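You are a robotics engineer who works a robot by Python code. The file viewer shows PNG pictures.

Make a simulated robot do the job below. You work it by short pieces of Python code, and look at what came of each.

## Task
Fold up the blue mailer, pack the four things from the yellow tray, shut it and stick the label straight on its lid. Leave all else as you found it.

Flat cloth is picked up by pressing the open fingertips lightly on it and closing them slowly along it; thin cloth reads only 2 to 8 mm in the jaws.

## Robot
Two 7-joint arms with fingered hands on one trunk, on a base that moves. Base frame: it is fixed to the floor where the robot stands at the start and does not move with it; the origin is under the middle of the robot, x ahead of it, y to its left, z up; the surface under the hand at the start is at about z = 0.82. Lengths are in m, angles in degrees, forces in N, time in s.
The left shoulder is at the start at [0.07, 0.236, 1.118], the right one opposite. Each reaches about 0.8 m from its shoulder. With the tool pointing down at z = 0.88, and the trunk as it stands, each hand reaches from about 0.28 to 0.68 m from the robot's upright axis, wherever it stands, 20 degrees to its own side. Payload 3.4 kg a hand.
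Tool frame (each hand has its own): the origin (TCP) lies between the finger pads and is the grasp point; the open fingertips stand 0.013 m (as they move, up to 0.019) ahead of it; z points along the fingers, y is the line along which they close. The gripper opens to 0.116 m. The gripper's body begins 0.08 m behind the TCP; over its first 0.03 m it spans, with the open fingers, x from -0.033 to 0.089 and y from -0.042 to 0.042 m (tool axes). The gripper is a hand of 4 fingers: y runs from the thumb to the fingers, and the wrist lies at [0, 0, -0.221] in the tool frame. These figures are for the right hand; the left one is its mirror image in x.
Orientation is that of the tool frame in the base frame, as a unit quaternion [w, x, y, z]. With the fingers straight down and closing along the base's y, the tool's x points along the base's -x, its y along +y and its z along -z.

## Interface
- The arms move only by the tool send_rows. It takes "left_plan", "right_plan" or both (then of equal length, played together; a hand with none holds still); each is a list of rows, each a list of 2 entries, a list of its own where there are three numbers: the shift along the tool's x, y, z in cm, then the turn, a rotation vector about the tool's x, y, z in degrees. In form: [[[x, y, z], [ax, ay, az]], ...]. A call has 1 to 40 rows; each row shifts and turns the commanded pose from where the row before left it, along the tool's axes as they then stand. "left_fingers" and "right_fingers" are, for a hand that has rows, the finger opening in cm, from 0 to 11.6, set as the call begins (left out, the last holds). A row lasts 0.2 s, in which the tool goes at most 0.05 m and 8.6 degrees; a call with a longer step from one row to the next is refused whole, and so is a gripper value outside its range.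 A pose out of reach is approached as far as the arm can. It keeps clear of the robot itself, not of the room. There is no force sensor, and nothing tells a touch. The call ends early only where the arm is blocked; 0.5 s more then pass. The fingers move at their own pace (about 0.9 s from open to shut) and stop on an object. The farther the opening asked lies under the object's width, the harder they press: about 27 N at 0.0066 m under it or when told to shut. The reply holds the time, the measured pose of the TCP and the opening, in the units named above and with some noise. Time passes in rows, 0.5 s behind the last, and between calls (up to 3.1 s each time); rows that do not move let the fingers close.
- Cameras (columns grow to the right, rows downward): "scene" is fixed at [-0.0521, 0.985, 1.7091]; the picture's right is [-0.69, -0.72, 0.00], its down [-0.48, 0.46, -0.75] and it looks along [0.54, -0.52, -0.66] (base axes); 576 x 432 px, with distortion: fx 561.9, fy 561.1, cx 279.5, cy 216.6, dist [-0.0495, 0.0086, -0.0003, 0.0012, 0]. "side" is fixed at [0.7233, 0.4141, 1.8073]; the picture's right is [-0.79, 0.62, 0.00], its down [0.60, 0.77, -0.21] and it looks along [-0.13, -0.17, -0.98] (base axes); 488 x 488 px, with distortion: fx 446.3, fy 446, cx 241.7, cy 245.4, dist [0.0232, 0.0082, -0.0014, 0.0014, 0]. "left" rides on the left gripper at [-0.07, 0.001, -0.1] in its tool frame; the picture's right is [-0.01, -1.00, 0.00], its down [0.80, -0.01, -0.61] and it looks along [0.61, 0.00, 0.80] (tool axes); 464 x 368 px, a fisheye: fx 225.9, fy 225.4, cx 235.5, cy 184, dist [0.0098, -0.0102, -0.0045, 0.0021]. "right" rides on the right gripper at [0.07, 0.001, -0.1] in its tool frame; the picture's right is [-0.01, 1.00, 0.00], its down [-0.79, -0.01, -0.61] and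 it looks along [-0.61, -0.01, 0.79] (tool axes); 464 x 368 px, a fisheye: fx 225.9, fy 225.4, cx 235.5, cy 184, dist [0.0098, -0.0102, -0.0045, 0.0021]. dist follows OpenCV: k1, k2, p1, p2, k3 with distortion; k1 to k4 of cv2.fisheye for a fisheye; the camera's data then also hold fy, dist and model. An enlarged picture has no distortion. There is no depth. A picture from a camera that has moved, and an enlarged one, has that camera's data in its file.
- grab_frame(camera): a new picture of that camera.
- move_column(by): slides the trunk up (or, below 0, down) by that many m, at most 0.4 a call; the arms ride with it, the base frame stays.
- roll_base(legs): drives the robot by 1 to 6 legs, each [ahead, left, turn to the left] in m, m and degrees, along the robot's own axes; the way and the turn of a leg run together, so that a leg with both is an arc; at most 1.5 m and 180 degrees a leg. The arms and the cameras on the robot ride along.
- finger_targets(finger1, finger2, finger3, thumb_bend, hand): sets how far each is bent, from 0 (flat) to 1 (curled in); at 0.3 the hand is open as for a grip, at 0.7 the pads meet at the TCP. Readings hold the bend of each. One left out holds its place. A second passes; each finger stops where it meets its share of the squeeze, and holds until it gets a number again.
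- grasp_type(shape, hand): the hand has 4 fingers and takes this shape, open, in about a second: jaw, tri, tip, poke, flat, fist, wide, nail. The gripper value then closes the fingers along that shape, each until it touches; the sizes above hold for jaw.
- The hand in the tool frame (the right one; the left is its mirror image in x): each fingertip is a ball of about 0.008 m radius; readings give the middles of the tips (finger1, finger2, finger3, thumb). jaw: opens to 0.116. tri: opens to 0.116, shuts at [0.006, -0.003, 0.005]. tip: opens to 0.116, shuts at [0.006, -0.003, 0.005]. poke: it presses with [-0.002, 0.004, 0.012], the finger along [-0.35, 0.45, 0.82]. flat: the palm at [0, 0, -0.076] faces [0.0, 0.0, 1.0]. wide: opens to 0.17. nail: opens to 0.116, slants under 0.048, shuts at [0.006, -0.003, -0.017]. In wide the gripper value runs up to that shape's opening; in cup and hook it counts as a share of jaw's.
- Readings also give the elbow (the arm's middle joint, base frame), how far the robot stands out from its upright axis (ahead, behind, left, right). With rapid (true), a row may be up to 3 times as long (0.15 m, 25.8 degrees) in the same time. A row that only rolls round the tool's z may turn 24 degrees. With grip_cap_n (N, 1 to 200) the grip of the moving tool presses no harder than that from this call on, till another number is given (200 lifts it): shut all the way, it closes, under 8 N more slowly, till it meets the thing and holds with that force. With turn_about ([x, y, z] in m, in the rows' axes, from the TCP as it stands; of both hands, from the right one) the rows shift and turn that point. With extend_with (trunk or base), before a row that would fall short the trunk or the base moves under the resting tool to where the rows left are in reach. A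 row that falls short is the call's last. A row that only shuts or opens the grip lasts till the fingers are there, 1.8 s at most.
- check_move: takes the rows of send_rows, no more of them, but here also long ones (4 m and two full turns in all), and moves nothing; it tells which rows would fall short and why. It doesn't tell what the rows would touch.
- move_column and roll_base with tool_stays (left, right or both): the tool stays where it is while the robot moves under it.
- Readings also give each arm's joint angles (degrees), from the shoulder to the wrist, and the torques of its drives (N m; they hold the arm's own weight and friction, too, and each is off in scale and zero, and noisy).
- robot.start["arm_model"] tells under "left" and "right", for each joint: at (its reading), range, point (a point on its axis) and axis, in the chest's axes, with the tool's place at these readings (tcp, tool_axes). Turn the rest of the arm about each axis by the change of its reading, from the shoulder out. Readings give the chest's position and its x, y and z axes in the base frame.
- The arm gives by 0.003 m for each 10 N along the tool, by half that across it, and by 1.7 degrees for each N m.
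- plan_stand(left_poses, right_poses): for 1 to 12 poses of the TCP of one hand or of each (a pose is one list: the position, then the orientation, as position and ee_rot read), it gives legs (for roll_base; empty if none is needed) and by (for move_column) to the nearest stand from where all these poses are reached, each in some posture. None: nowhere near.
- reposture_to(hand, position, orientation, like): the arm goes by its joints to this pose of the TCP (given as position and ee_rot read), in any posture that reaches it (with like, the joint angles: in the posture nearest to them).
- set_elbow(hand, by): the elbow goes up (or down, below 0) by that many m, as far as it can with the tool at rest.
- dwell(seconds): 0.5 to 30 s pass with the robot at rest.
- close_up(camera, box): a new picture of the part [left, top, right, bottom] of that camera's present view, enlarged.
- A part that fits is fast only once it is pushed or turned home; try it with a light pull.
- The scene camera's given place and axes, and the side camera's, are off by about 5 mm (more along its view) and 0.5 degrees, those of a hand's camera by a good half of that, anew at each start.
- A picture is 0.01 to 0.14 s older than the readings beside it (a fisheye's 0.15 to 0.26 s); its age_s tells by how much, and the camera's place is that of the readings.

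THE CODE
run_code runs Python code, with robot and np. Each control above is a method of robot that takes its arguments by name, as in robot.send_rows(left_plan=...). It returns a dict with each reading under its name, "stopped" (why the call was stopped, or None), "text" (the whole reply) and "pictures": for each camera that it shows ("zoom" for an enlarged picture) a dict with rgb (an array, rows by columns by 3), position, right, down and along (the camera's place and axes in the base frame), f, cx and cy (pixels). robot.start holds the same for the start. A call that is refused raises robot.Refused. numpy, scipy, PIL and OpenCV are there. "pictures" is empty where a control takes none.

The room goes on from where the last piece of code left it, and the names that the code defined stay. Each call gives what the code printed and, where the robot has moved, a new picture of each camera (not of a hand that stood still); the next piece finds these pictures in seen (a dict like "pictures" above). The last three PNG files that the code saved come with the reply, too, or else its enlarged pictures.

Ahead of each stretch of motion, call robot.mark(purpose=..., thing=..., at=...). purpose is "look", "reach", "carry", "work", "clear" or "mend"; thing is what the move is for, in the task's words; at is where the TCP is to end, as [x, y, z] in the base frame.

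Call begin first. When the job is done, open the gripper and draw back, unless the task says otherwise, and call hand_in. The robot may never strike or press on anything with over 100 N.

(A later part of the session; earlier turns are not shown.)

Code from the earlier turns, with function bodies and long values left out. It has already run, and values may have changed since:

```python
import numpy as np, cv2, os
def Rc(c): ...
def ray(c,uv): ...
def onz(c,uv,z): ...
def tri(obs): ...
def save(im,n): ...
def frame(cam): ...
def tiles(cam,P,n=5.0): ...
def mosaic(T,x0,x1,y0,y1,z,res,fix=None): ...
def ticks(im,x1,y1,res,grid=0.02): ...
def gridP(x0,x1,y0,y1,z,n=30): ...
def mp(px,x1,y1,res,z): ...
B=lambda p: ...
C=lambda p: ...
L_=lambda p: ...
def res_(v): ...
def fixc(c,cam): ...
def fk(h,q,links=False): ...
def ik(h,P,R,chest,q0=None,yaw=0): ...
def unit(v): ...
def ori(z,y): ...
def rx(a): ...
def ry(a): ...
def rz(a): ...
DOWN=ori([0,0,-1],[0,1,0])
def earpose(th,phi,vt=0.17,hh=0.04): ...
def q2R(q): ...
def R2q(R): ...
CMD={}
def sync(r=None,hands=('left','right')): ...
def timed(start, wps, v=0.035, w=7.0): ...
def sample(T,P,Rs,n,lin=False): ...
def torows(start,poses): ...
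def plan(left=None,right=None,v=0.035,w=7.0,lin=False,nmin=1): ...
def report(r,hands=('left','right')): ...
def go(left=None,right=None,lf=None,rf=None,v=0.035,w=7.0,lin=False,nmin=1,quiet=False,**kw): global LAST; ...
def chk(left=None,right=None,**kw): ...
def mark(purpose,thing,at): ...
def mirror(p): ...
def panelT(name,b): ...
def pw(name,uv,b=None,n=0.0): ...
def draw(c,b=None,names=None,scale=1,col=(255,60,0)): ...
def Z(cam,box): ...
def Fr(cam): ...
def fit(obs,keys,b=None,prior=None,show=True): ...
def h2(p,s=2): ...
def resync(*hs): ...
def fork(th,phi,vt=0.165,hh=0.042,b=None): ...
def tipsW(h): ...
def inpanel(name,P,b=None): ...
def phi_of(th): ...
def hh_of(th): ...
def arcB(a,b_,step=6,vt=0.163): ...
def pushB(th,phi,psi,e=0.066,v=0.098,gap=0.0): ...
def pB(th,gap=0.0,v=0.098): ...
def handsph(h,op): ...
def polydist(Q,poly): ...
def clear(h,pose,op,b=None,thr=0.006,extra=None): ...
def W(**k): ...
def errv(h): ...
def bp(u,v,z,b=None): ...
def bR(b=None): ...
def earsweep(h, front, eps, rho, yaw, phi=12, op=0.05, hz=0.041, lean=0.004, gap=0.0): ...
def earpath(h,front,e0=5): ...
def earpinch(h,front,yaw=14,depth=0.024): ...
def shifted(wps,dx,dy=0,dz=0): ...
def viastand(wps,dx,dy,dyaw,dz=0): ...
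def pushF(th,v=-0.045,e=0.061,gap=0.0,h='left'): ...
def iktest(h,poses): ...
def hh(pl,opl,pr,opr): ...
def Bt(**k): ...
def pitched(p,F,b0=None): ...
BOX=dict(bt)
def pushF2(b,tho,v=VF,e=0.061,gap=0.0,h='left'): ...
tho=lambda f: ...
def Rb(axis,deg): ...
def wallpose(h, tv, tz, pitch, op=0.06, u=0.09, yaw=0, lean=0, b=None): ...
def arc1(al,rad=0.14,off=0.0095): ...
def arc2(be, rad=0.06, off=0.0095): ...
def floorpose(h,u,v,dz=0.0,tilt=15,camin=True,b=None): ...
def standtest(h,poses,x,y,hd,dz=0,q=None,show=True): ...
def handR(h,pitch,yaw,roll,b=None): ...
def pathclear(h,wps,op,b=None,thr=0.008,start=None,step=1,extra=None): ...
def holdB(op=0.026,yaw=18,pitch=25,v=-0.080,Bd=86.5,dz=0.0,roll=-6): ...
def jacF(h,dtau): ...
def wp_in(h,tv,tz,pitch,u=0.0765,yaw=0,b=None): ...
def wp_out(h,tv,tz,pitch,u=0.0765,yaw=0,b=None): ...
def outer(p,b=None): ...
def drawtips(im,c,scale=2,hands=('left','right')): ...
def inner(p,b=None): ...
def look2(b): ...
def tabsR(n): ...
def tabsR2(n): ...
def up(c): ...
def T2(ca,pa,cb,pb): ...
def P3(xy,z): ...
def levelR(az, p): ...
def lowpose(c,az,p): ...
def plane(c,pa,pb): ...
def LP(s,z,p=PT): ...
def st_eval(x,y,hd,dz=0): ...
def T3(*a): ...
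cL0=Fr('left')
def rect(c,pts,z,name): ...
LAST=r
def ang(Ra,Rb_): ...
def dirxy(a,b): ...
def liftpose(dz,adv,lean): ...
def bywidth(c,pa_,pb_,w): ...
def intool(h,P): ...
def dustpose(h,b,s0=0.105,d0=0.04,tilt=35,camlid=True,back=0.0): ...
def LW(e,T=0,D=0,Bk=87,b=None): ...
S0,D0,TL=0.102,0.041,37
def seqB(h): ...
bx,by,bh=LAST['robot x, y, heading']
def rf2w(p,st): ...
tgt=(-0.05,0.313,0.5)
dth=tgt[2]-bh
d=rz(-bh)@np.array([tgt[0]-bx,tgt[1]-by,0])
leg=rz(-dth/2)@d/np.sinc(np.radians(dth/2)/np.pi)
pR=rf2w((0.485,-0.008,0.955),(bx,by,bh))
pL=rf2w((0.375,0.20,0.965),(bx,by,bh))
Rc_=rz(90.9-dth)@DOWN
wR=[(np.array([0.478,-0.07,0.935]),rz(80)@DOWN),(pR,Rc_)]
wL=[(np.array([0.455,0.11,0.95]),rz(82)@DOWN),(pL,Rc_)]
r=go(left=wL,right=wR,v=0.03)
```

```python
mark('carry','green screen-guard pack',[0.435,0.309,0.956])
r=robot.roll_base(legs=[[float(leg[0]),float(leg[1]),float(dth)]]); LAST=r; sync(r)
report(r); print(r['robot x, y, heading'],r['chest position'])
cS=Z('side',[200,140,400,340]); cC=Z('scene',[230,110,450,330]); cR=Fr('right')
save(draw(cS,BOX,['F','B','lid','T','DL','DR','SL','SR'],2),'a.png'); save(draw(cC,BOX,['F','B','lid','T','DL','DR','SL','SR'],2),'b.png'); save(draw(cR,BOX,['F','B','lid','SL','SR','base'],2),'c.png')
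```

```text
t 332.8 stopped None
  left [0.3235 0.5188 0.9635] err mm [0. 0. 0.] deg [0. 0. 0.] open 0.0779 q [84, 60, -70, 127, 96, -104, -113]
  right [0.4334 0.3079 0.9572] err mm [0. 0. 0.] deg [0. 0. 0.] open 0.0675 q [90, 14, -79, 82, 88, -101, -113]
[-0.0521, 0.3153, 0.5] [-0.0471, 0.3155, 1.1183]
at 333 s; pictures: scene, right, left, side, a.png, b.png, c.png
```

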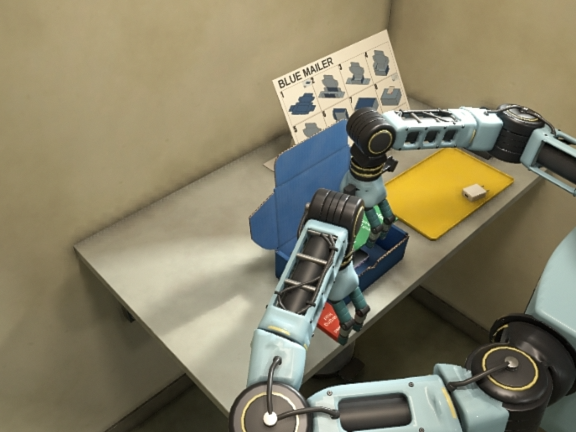

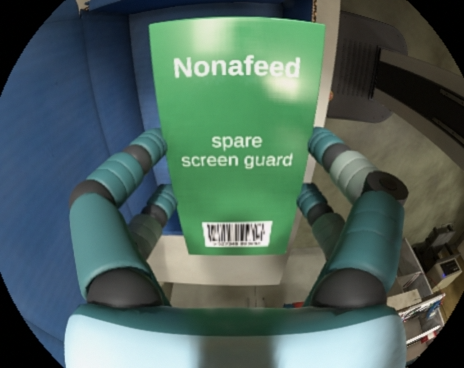

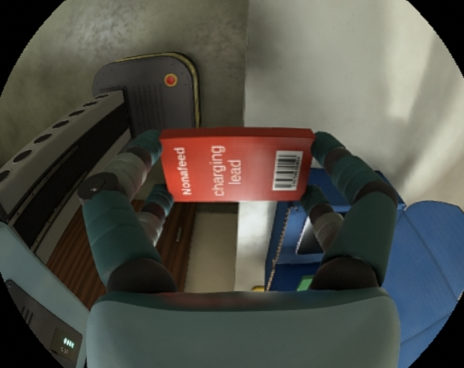

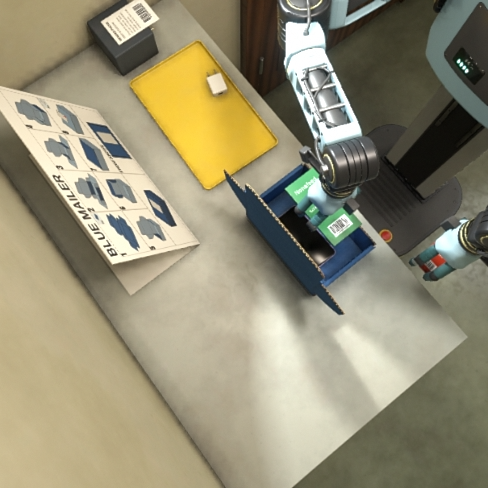

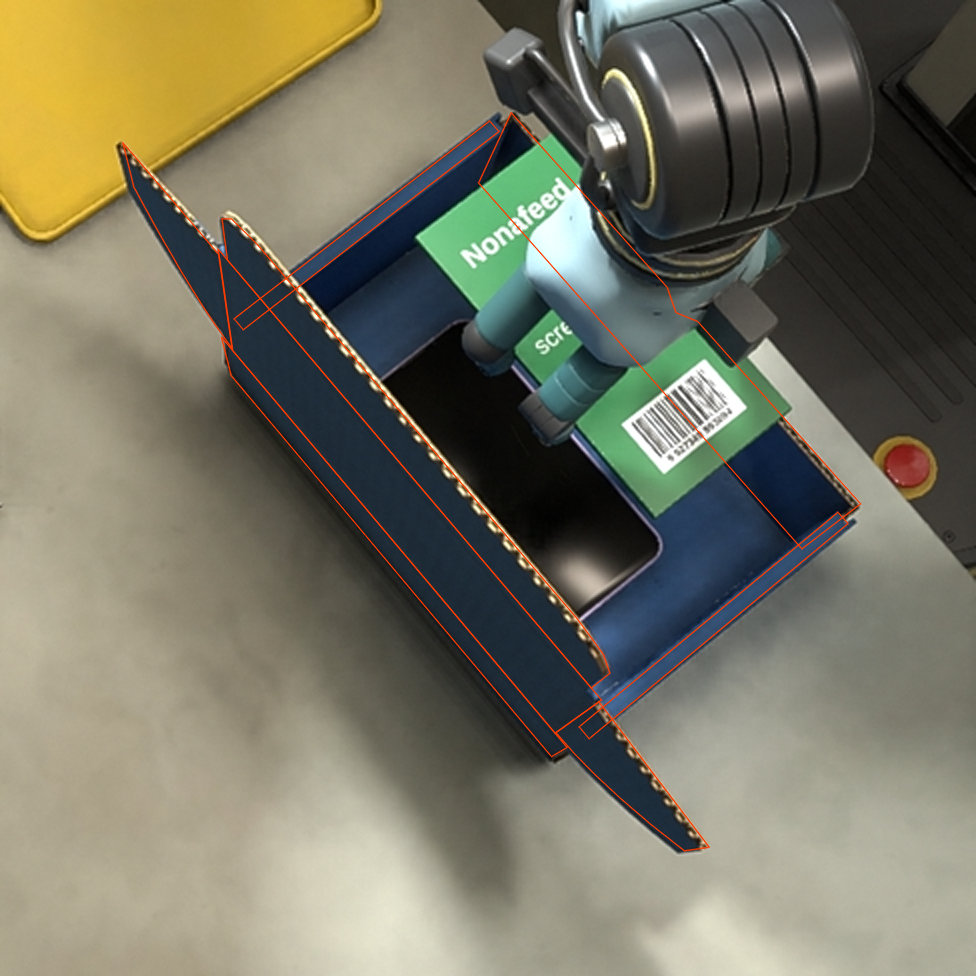

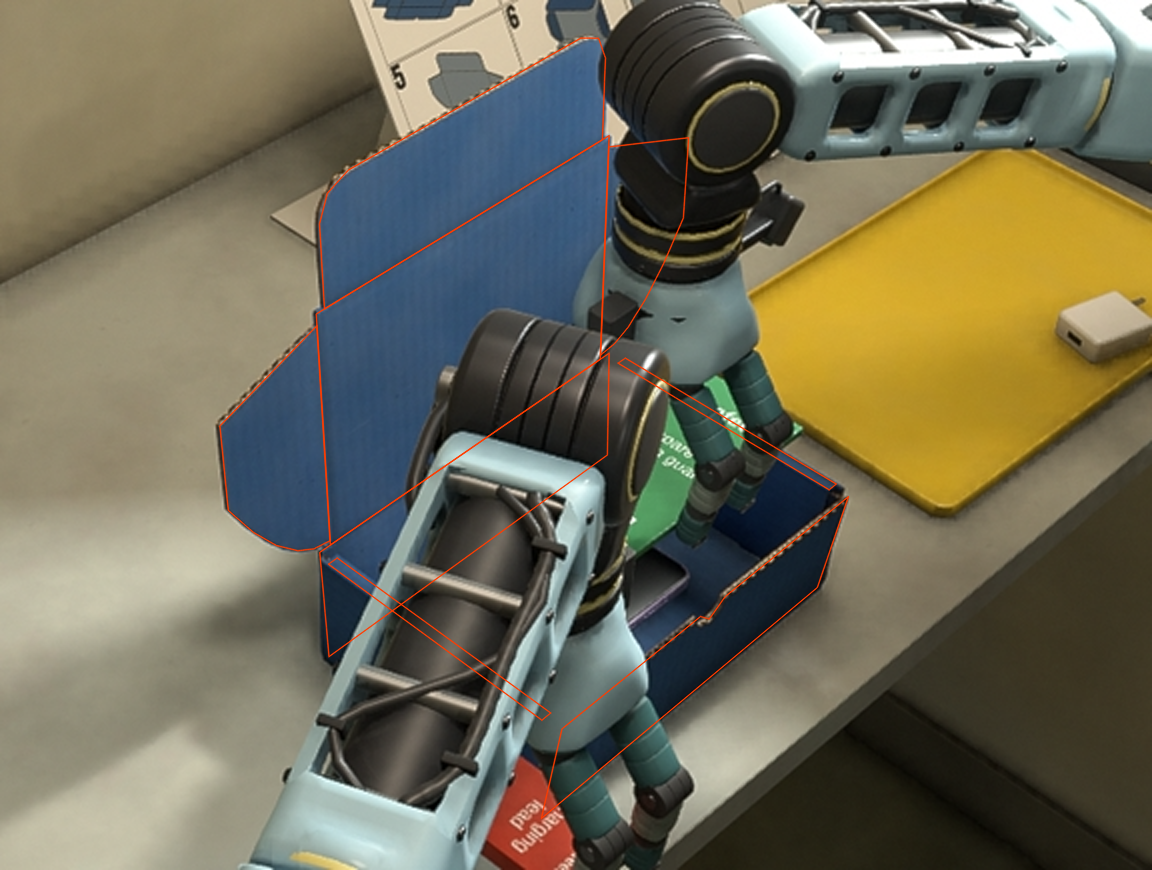

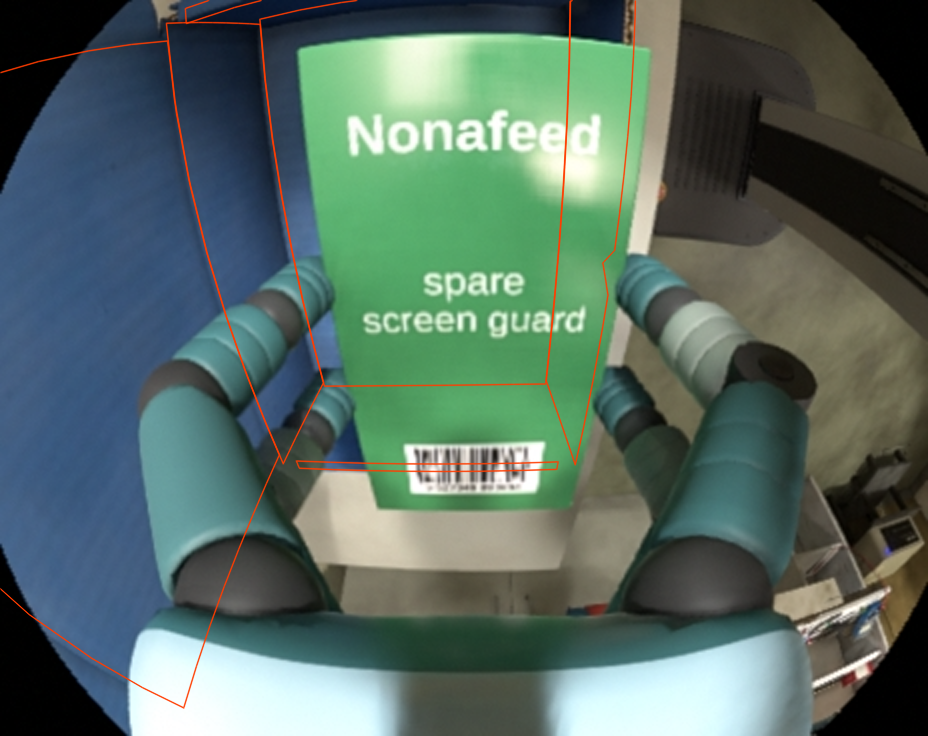

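```python
P=np.array([onz(cL0,p,0.831) for p in [(282,84),(341,99),(299,200),(247,191)]]); print(inpanel('base',P).round(4),inpanel('base',P.mean(0)).round(4))
print('phone near edge (side)',inpanel('base',np.array([onz(cS,h2(p),0.831) for p in [(520,368),(645,520)]])).round(4),'left end',inpanel('base',np.array([onz(cS,h2(p),0.831) for p in [(640,573),(592,612)]])).round(4))
Pk=np.array([onz(cS,h2(p),0.9585) for p in [(415,238),(656,517),(791,408)]]); print(Pk.round(4),'centre',((Pk[0]+Pk[2])/2).round(4),dirxy(Pk[0],Pk[1]),np.linalg.norm(Pk[1]-Pk[2]))
print(LAST['right_position'])
```

```text
[[ 0.0523  0.0743  0.0095]
 [ 0.1191  0.0788  0.0095]
 [ 0.1245 -0.0642  0.0095]
 [ 0.0517 -0.064   0.0095]] [0.0869 0.0062 0.0095]
phone near edge (side) [[ 0.0476 -0.0311  0.0095]
 [ 0.0503  0.0601  0.0095]] left end [[0.0684 0.0773 0.0095]
 [0.0974 0.0771 0.0095]]
[[0.4701 0.2311 0.9585]
 [0.4684 0.3815 0.9585]
 [0.3961 0.3808 0.9585]] centre [0.4331 0.3059 0.9585] 90.66070752967534 0.07232168385354103
[0.4334, 0.3079, 0.9572]
at 333 s; pictures: none, as the robot has not moved
```

```python
Rq=rz(90.5)@DOWN
pT=bp(0.0855,0.005,0); pT[2]=0.8380
wR=[(np.array([pT[0]-0.006,pT[1]-0.001,0.935]),Rq,0.025),(np.array([pT[0],pT[1],0.885]),Rq,0.025),(pT,Rq,0.015)]
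pathclear('right',wR,0.07,thr=0.006)
tau0=np.array(LAST['right_joint torques'])
mark('carry','green screen-guard pack',pT)
r=go(right=wR)
print(r['right_opening'],jacF('right',np.array(r['right_joint torques'])-tau0).round(1))
cS=Z('side',[230,160,380,310]); cC=Z('scene',[260,170,430,320])
save(up(cS),'a.png'); save(up(cC),'b.png')
```

```text
right 6 [0.086 0.005 0.016] ['base/f1tip 2', 'table/f1tip 5']
rows 7
t 334.8 stopped None
  left [0.323  0.5192 0.9657] err mm [-0.5  0.4  2.2] deg [ 0.  -0.2  0. ] open 0.0779 q [84, 60, -70, 127, 96, -104, -112]
  right [0.4709 0.3198 0.8366] err mm [-0.1  0.3 -1.4] deg [-0.1  0.1 -0.4] open 0.0675 q [79, 8, -85, 68, 78, -89, -121]
0.0675 [-0.2 -0.8  0.9]
at 335 s; pictures: scene, right, side, a.png, b.png
```

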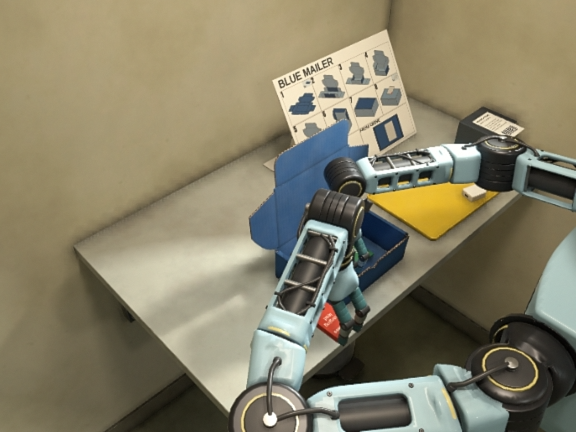

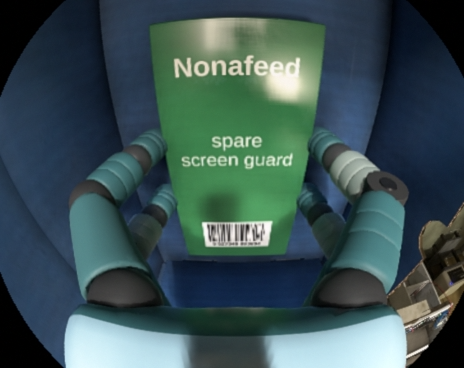

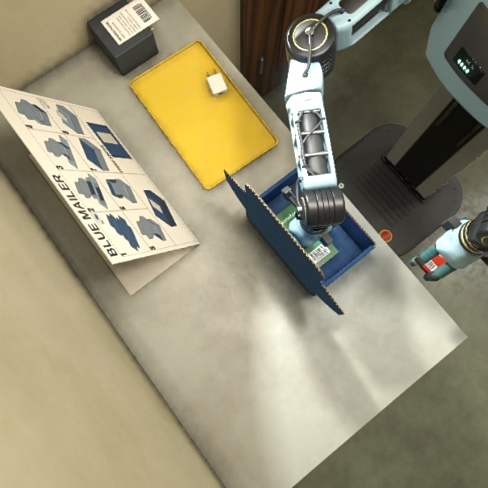

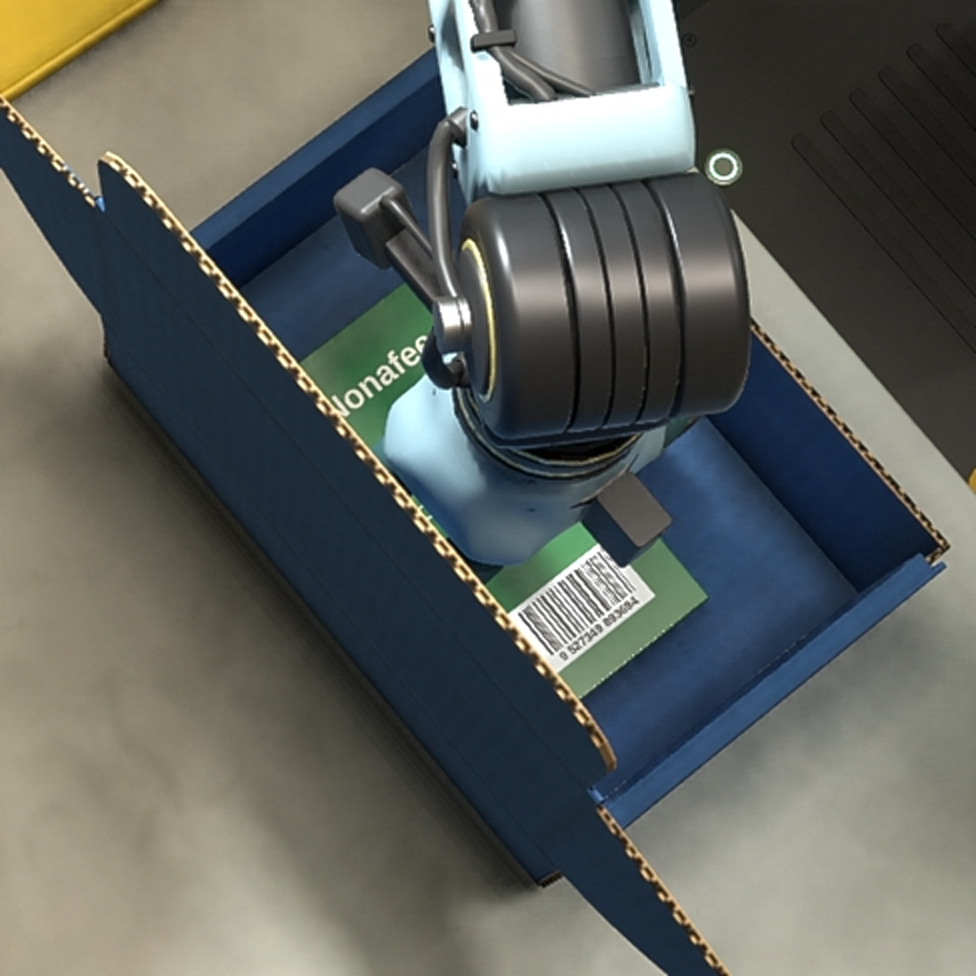

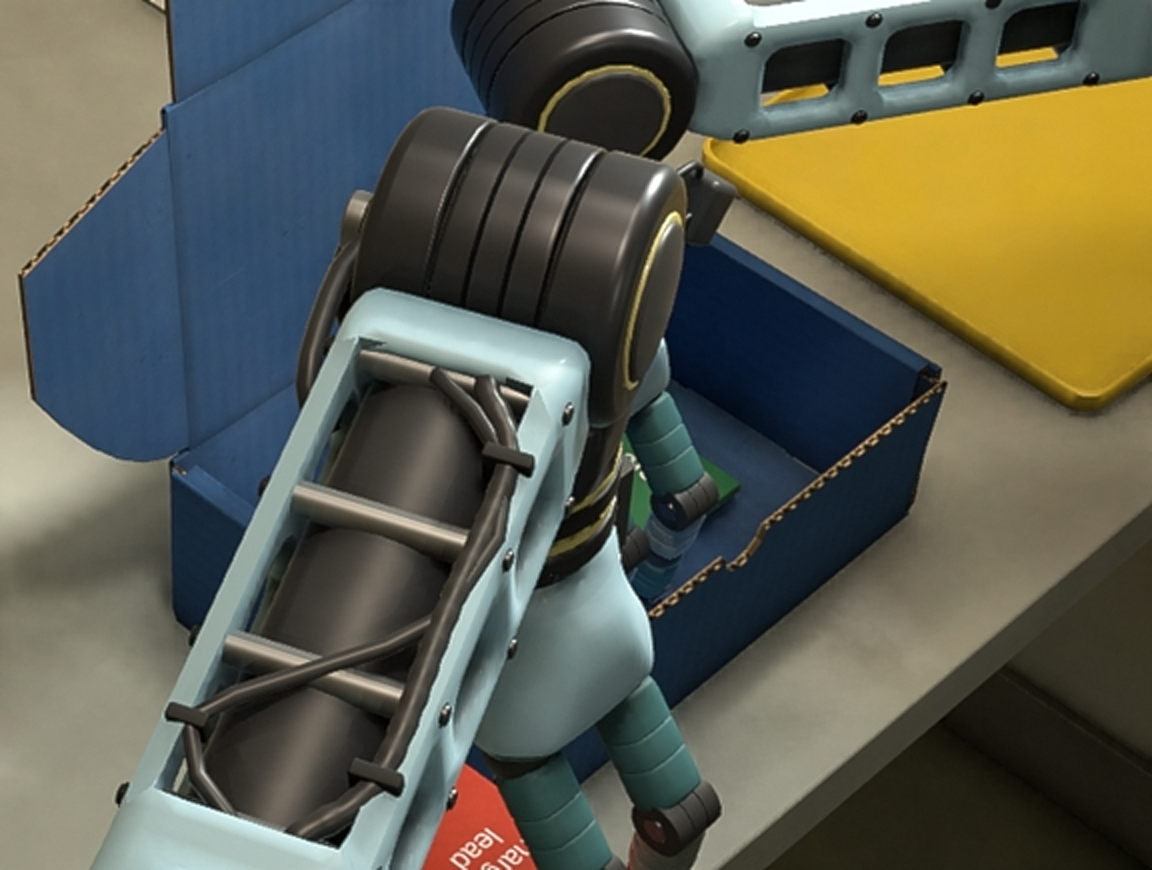

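```python
cS=Z('side',[190,60,245,115]); cC=Z('scene',[450,172,500,212])
save(up(cS),'a.png'); save(up(cC),'b.png')
```

```text
at 335 s; pictures: a.png, b.png
```

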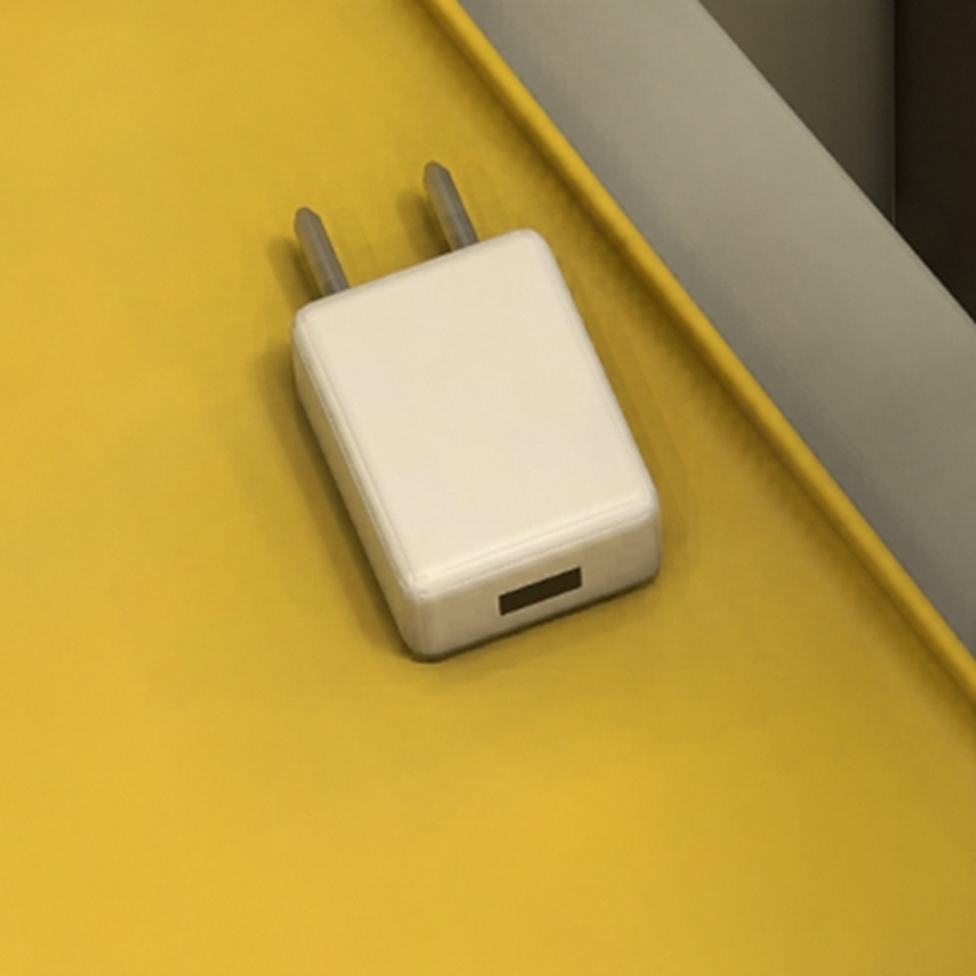

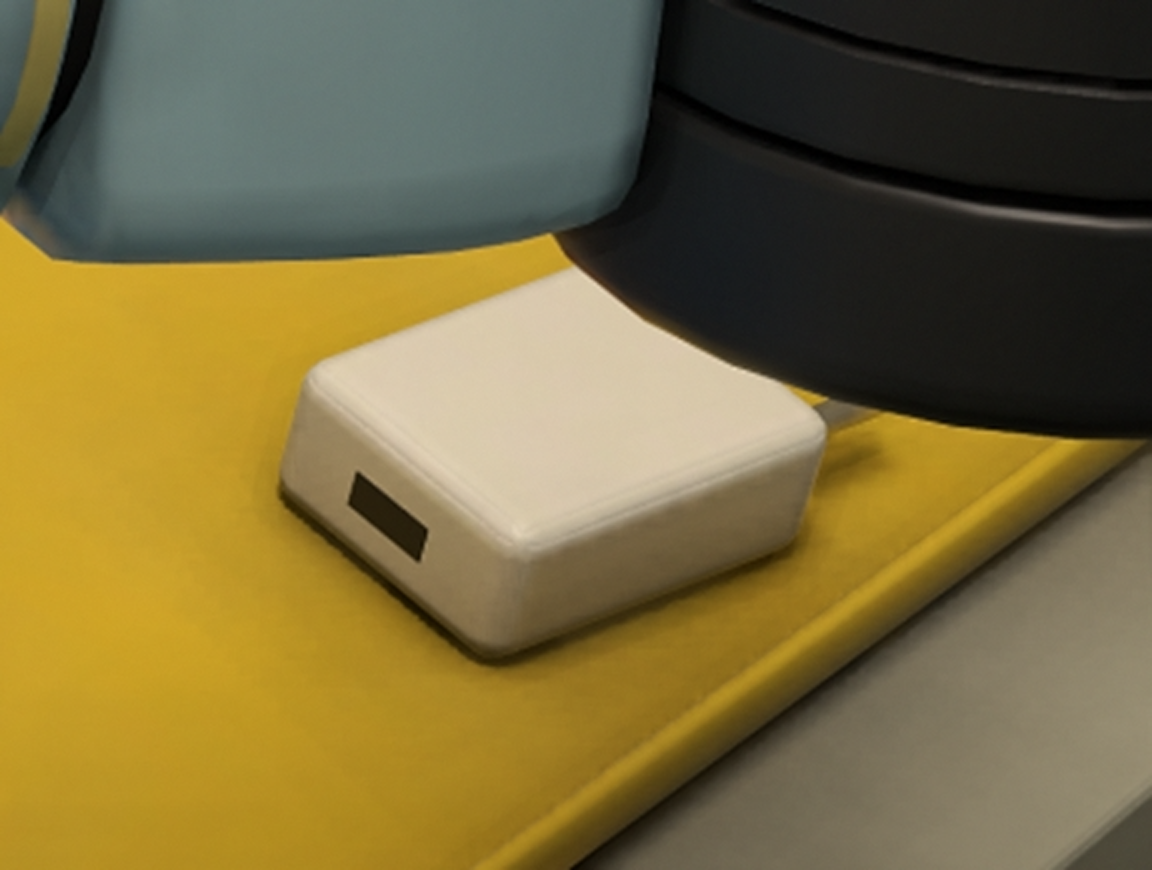

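```python
CH=rect(cS,[(288,309),(538,220),(660,503),(410,595)],0.8425,'charger')
rim=np.array([onz(cS,h2(p),0.8325) for p in [(422,0),(976,722)]]); print(rim.round(4))
print('usb',T3((cS,(540,591)),(cC,(388,517))))
cc=CH.mean(0); yawc=dirxy(CH[1],CH[0]); print(cc,yawc)
ex=rz(yawc)@np.array([1,0,0.]); ey=rz(yawc)@np.array([0,1,0.])
for op in(0.044,0.048):
    for s in(-1,1):
        t=cc-ex*(op/2+0.008)+ey*0.019*s; n=unit(np.cross([0,0,1],rim[1]-rim[0])); print(op,s,t.round(4),'centre to rim',round(abs((t-rim[0])@n),4))
Rch=rz(90+yawc)@DOWN
iktest('right',[(np.array([cc[0],cc[1],0.843]),Rch)])
```

```text
charger centre [ 0.3955 -0.1024  0.8425] edges [0.0364 0.046  0.0363 0.0463] dirs [ 163.8   73.6  -15.7 -106.2]
[[0.4065, -0.1296], [0.3715, -0.1194], [0.3845, -0.0753], [0.4194, -0.0851]]
[[ 0.3598 -0.162   0.8325]
 [ 0.3673 -0.028   0.8325]]
usb (array([ 0.4024, -0.0792,  0.8341]), array([0.0001, 0.0001]))
[ 0.3955 -0.1024  0.8425] -16.181198110852637
0.044 -1 [ 0.3614 -0.1123  0.8425] centre to rim 0.0012
0.044 1 [ 0.372  -0.0758  0.8425] centre to rim 0.0073
0.048 -1 [ 0.3594 -0.1117  0.8425] centre to rim 0.0032
0.048 1 [ 0.37   -0.0752  0.8425] centre to rim 0.0054
[ 0.395 -0.102  0.843] [  72.   78.  -79.   99.   85.  -84. -143.] 0.0 elbow [ 0.1  -0.18  1.1 ] wrist [ 0.4  -0.1   1.06]
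at 335 s; pictures: none, as the robot has not moved
```

```python
pr,Rr=CMD['right']
pC1=np.array([cc[0],cc[1],0.885])+ex*0.003
wR=[(pr+[0,0,0.002],Rr,0.0008),(pr+[-0.004,0,0.05],Rr,0.025),(np.array([0.45,0.28,0.94]),Rr,0.035),(np.array([0.415,0.08,0.94]),rz(82)@DOWN,0.04),(pC1,Rch,0.035)]
RLq=rz(90.9-1.0)@DOWN
pB=bp(0.081,0.04,0); pB[2]=0.850
pl,Rl=CMD['left']
wL=[(pl+[0.004,-0.002,0],Rl,0.0005),(np.array([0.42,0.42,0.96]),RLq,0.03),(np.array([pB[0]-0.002,pB[1]+0.002,0.925]),RLq,0.022)]
PSR=pathclear('right',wR,0.083,thr=0.005); PSL=pathclear('left',wL,0.08,thr=0.01)
PS,RW,n=plan(wL,wR); print(n,[round(float(np.linalg.norm(a[0]-b[0])),2) for a,b in zip(PS['left'],PS['right'])])
mark('clear','green screen-guard pack',pC1)
r=go(left=wL,right=wR,rf=8.3)
cR=Fr('right'); cL=Fr('left'); zR=Z('right',[160,60,320,200])
save(up(zR),'a.png'); save(up(cL),'b.png')
```

```text
right 0 [0.086 0.005 0.017] ['base/f1tip 3']
right 1 [0.086 0.005 0.018] ['base/f1tip 4']
18 [0.28, 0.28, 0.28, 0.26, 0.25, 0.26, 0.27, 0.3, 0.33, 0.36, 0.38, 0.39, 0.39, 0.4, 0.42, 0.43, 0.45, 0.47]
rows 18
t 340.6 stopped None
  left [0.464  0.3551 0.9245] err mm [ 0.  -1.4 -0.5] deg [ 0.1 -0.1 -0.1] open 0.0779 q [86, 16, -78, 78, 83, -99, -120]
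  right [ 0.3983 -0.1041  0.8847] err mm [-0.1 -0.9 -0.3] deg [-0.1  0.1  0.1] open 0.0834 q [76, 79, -77, 100, 87, -90, -143]
at 341 s; pictures: scene, right, left, side, a.png, b.png
```

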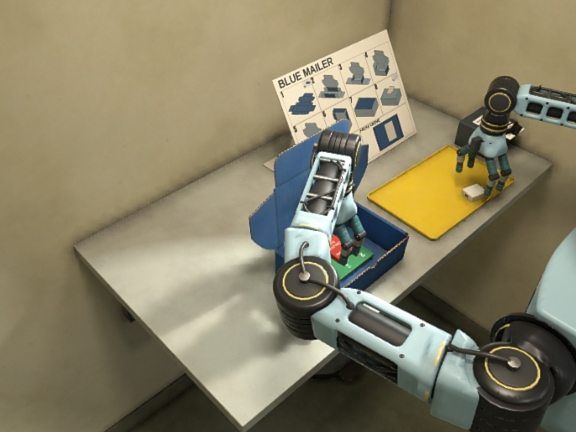

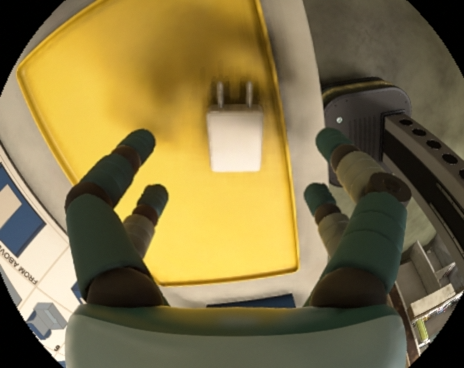

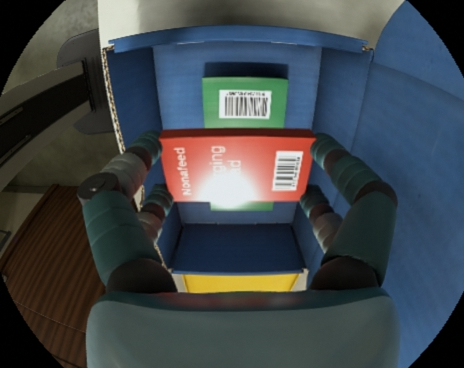

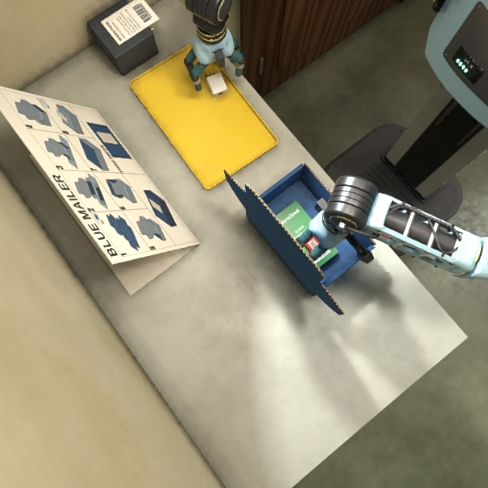

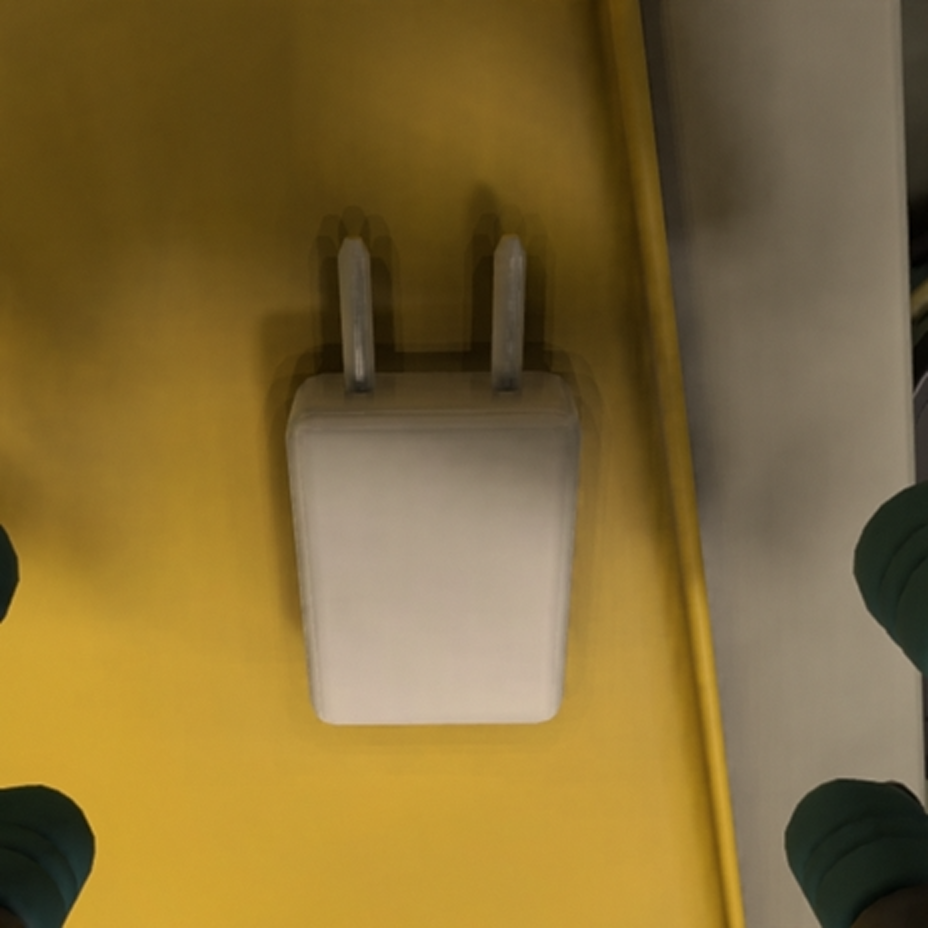

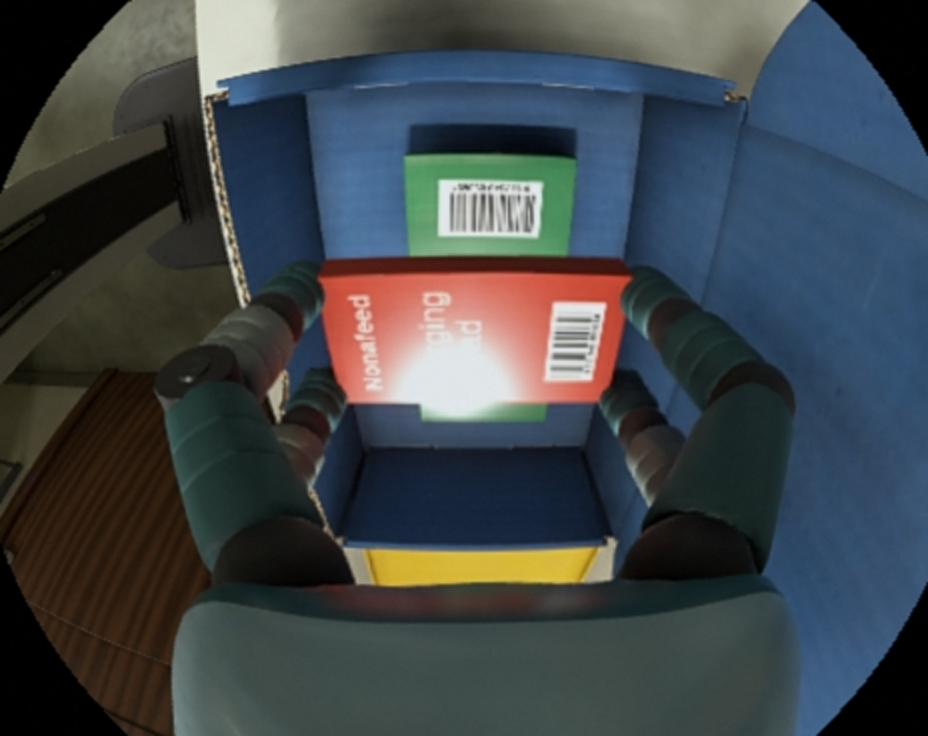

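```python
CH2=rect(zR,[(287,425),(580,422),(561,724),(316,725)],0.8425,'charger')
rim2=np.array([onz(zR,h2(p),0.8325) for p in [(640,280),(700,680)]]); print(rim2.round(4))
print('in tool',intool('right',CH2.mean(0)).round(4), 'side-cam centre in tool',intool('right',cc).round(4))
print('pack ends',inpanel('base',bywidth(cL,(404,158),(577,159),0.0728)).round(4),inpanel('base',bywidth(cL,(422,420),(545,420),0.0728)).round(4))
```

```text
charger centre [ 0.3984 -0.1009  0.8425] edges [0.0372 0.0462 0.0372 0.046 ] dirs [ 163.9   74.2  -16.5 -105.8]
[[0.41, -0.1282], [0.3742, -0.1179], [0.3868, -0.0734], [0.4225, -0.0839]]
[[ 0.3629 -0.1297  0.8325]
 [ 0.3645 -0.0684  0.8325]]
in tool [-0.0032  0.0008  0.0422] side-cam centre in tool [-0.0009  0.0031  0.0422]
pack ends [0.0869 0.0755 0.0102] [ 0.0845 -0.074   0.0099]
at 341 s; pictures: none, as the robot has not moved
```

```python
cc=np.array([0.3978,-0.1024,0]); 
def at(e,z): return cc+ex*e+np.array([0,0,z])
wR=[(at(0.0045,0.868),Rch,0.007),(at(0.0045,0.848),Rch,0.01),(at(0.0095,0.8458),Rch,0.005),(at(0.0145,0.8415),Rch,0.005)]
pB=bp(0.0815,0.04,0); pB[2]=0.8503
wL=[(pB+[0,0,0.02],RLq,0.018),(pB,RLq,0.007)]
tauL0=np.array(LAST['left_joint torques'])
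mark('carry','red lead box into the mailer; right hand to the charger',pB)
r=go(left=wL,right=wR,rf=5.2)
print(jacF('left',np.array(r['left_joint torques'])-tauL0).round(1))
zR=Z('right',[150,70,330,230]); zL=Z('left',[100,40,380,290])
save(up(zR),'a.png'); save(up(zL),'b.png')
```

```text
rows 7
t 342.3 stopped None
  left [0.4663 0.3512 0.8516] err mm [-0.2 -3.3  1.3] deg [ 0.1 -0.1 -0.1] open 0.0773 q [80, 16, -84, 77, 79, -91, -120]
  right [ 0.412  -0.1078  0.8417] err mm [ 0.3 -1.4  0.2] deg [-0.   0.3  0.1] open 0.0522 q [72, 76, -78, 95, 85, -85, -145]
[ 0.6 -0.   0.3]
at 342 s; pictures: scene, right, left, side, a.png, b.png
```

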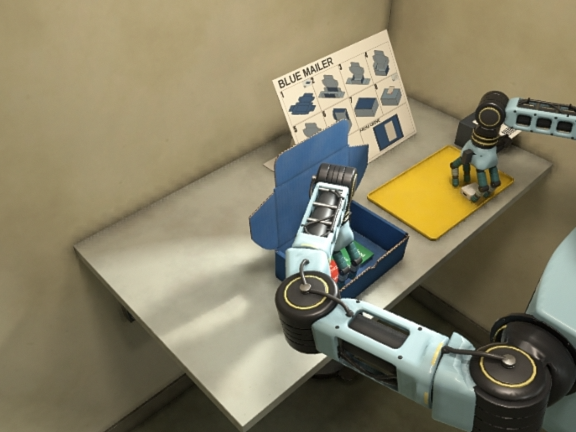

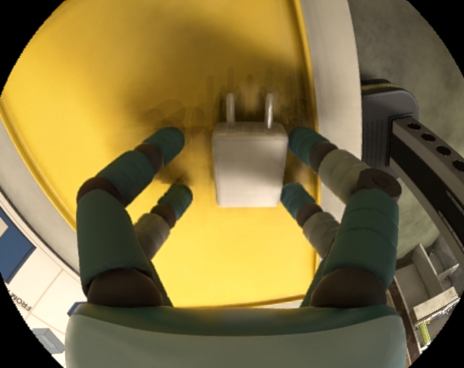

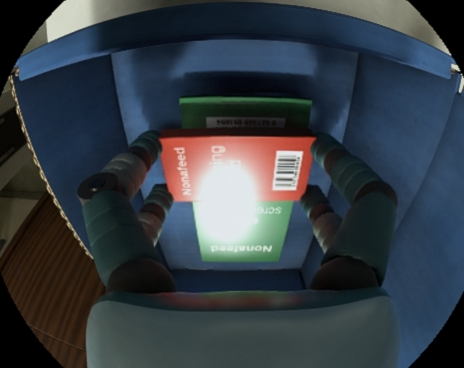

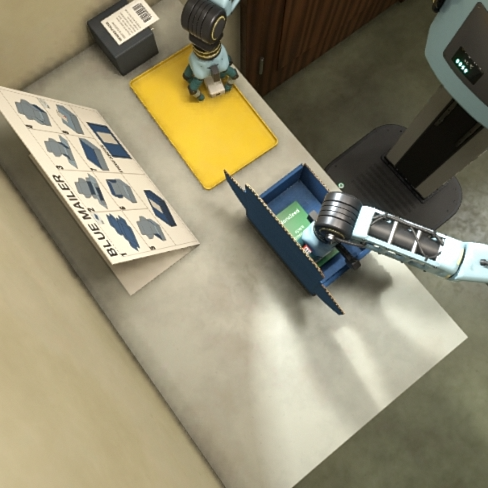

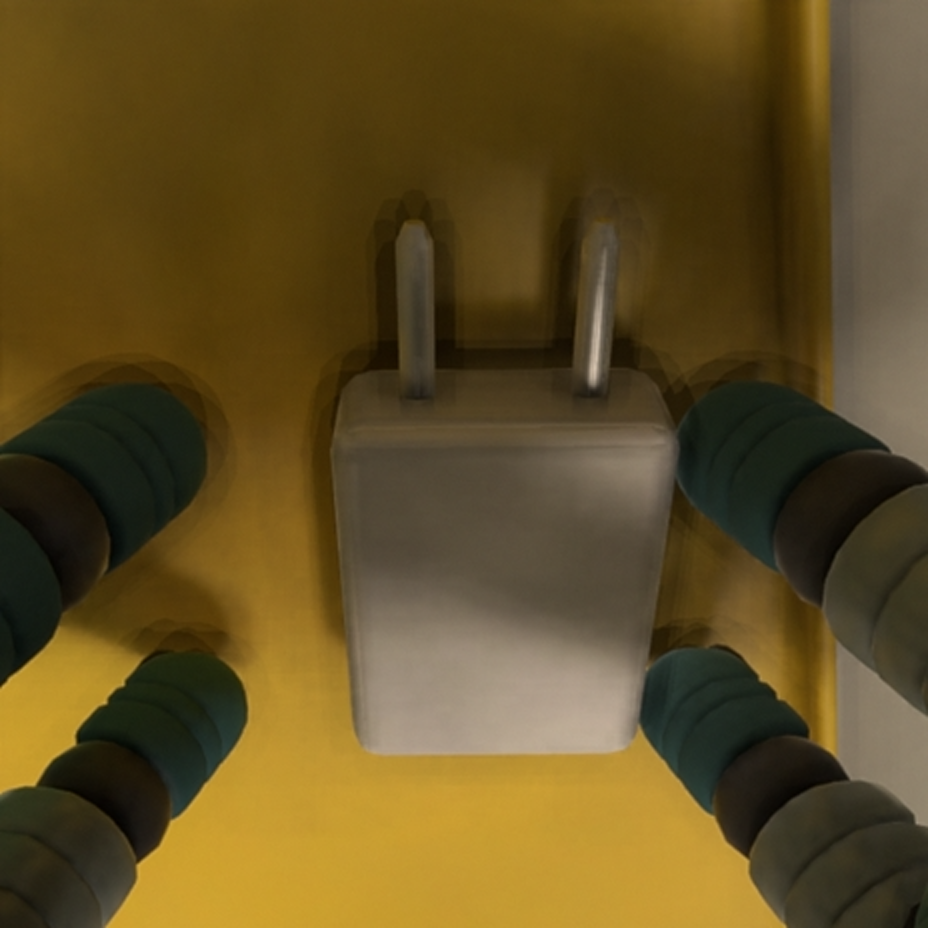

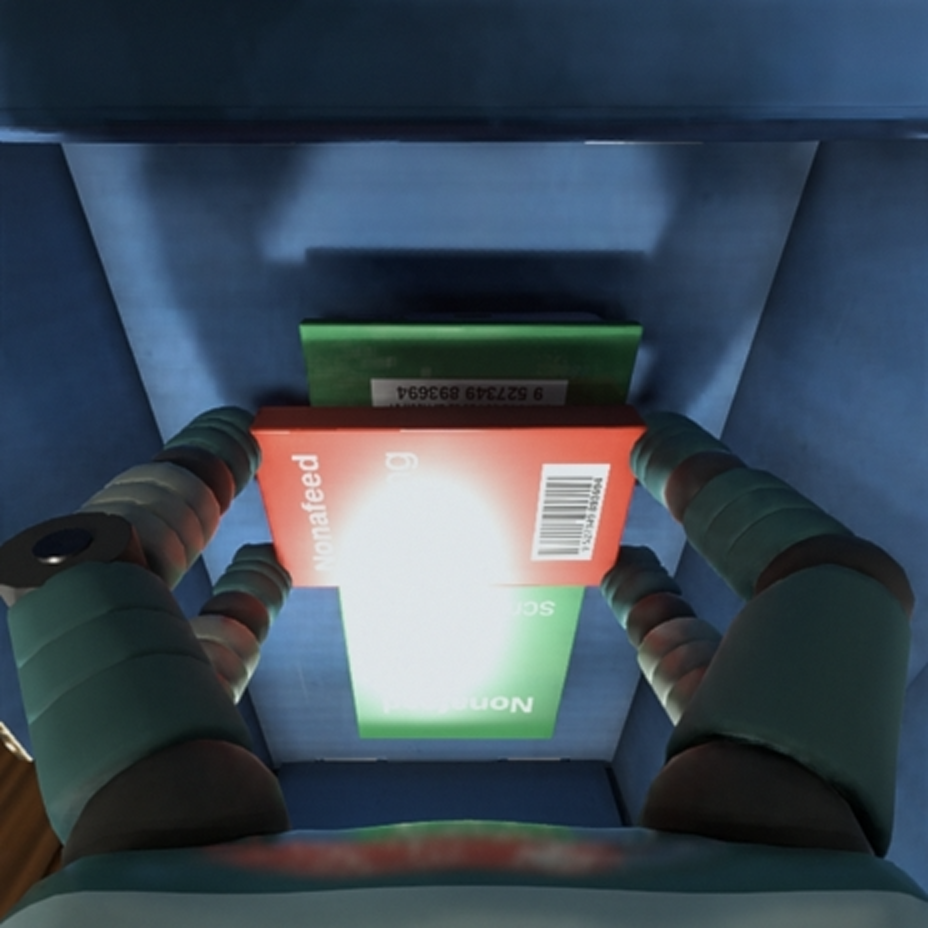

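```python
pl=CMD['left'][0]
mark('reach','charger',at(0.0105,0.841))
r=go(left=[(pl+[0,0,-0.002],RLq,0.002),(pl+[0,0,-0.002],RLq),(pl+[0,0,0.003],RLq,0.002)],right=[(at(0.0105,0.8408),Rch)],lf=9.3,rf=2.0,nmin=4,grip_cap_n=15)
print(r['right_fingertips'])
zR=Z('right',[150,70,330,230]); zL=Z('left',[100,40,380,290])
save(up(zR),'a.png'); save(up(zL),'b.png')
```

```text
rows 4
t 343.7 stopped None
  left [0.4664 0.3518 0.8543] err mm [-0.1 -2.7  1. ] deg [ 0.1 -0.1 -0.1] open 0.0949 q [80, 16, -83, 77, 79, -92, -120]
  right [ 0.4078 -0.104   0.8404] err mm [-0.1  1.3 -0.4] deg [-0.1  0.1  0.1] open 0.0348 q [72, 76, -78, 96, 85, -85, -144]
[[0.0189, 0.0251, 0.0042], [-0.0198, 0.0243, 0.0045], [-0.019, -0.024, 0.0029], [0.0196, -0.0228, 0.0044]]
at 344 s; pictures: scene, right, left, side, a.png, b.png
```

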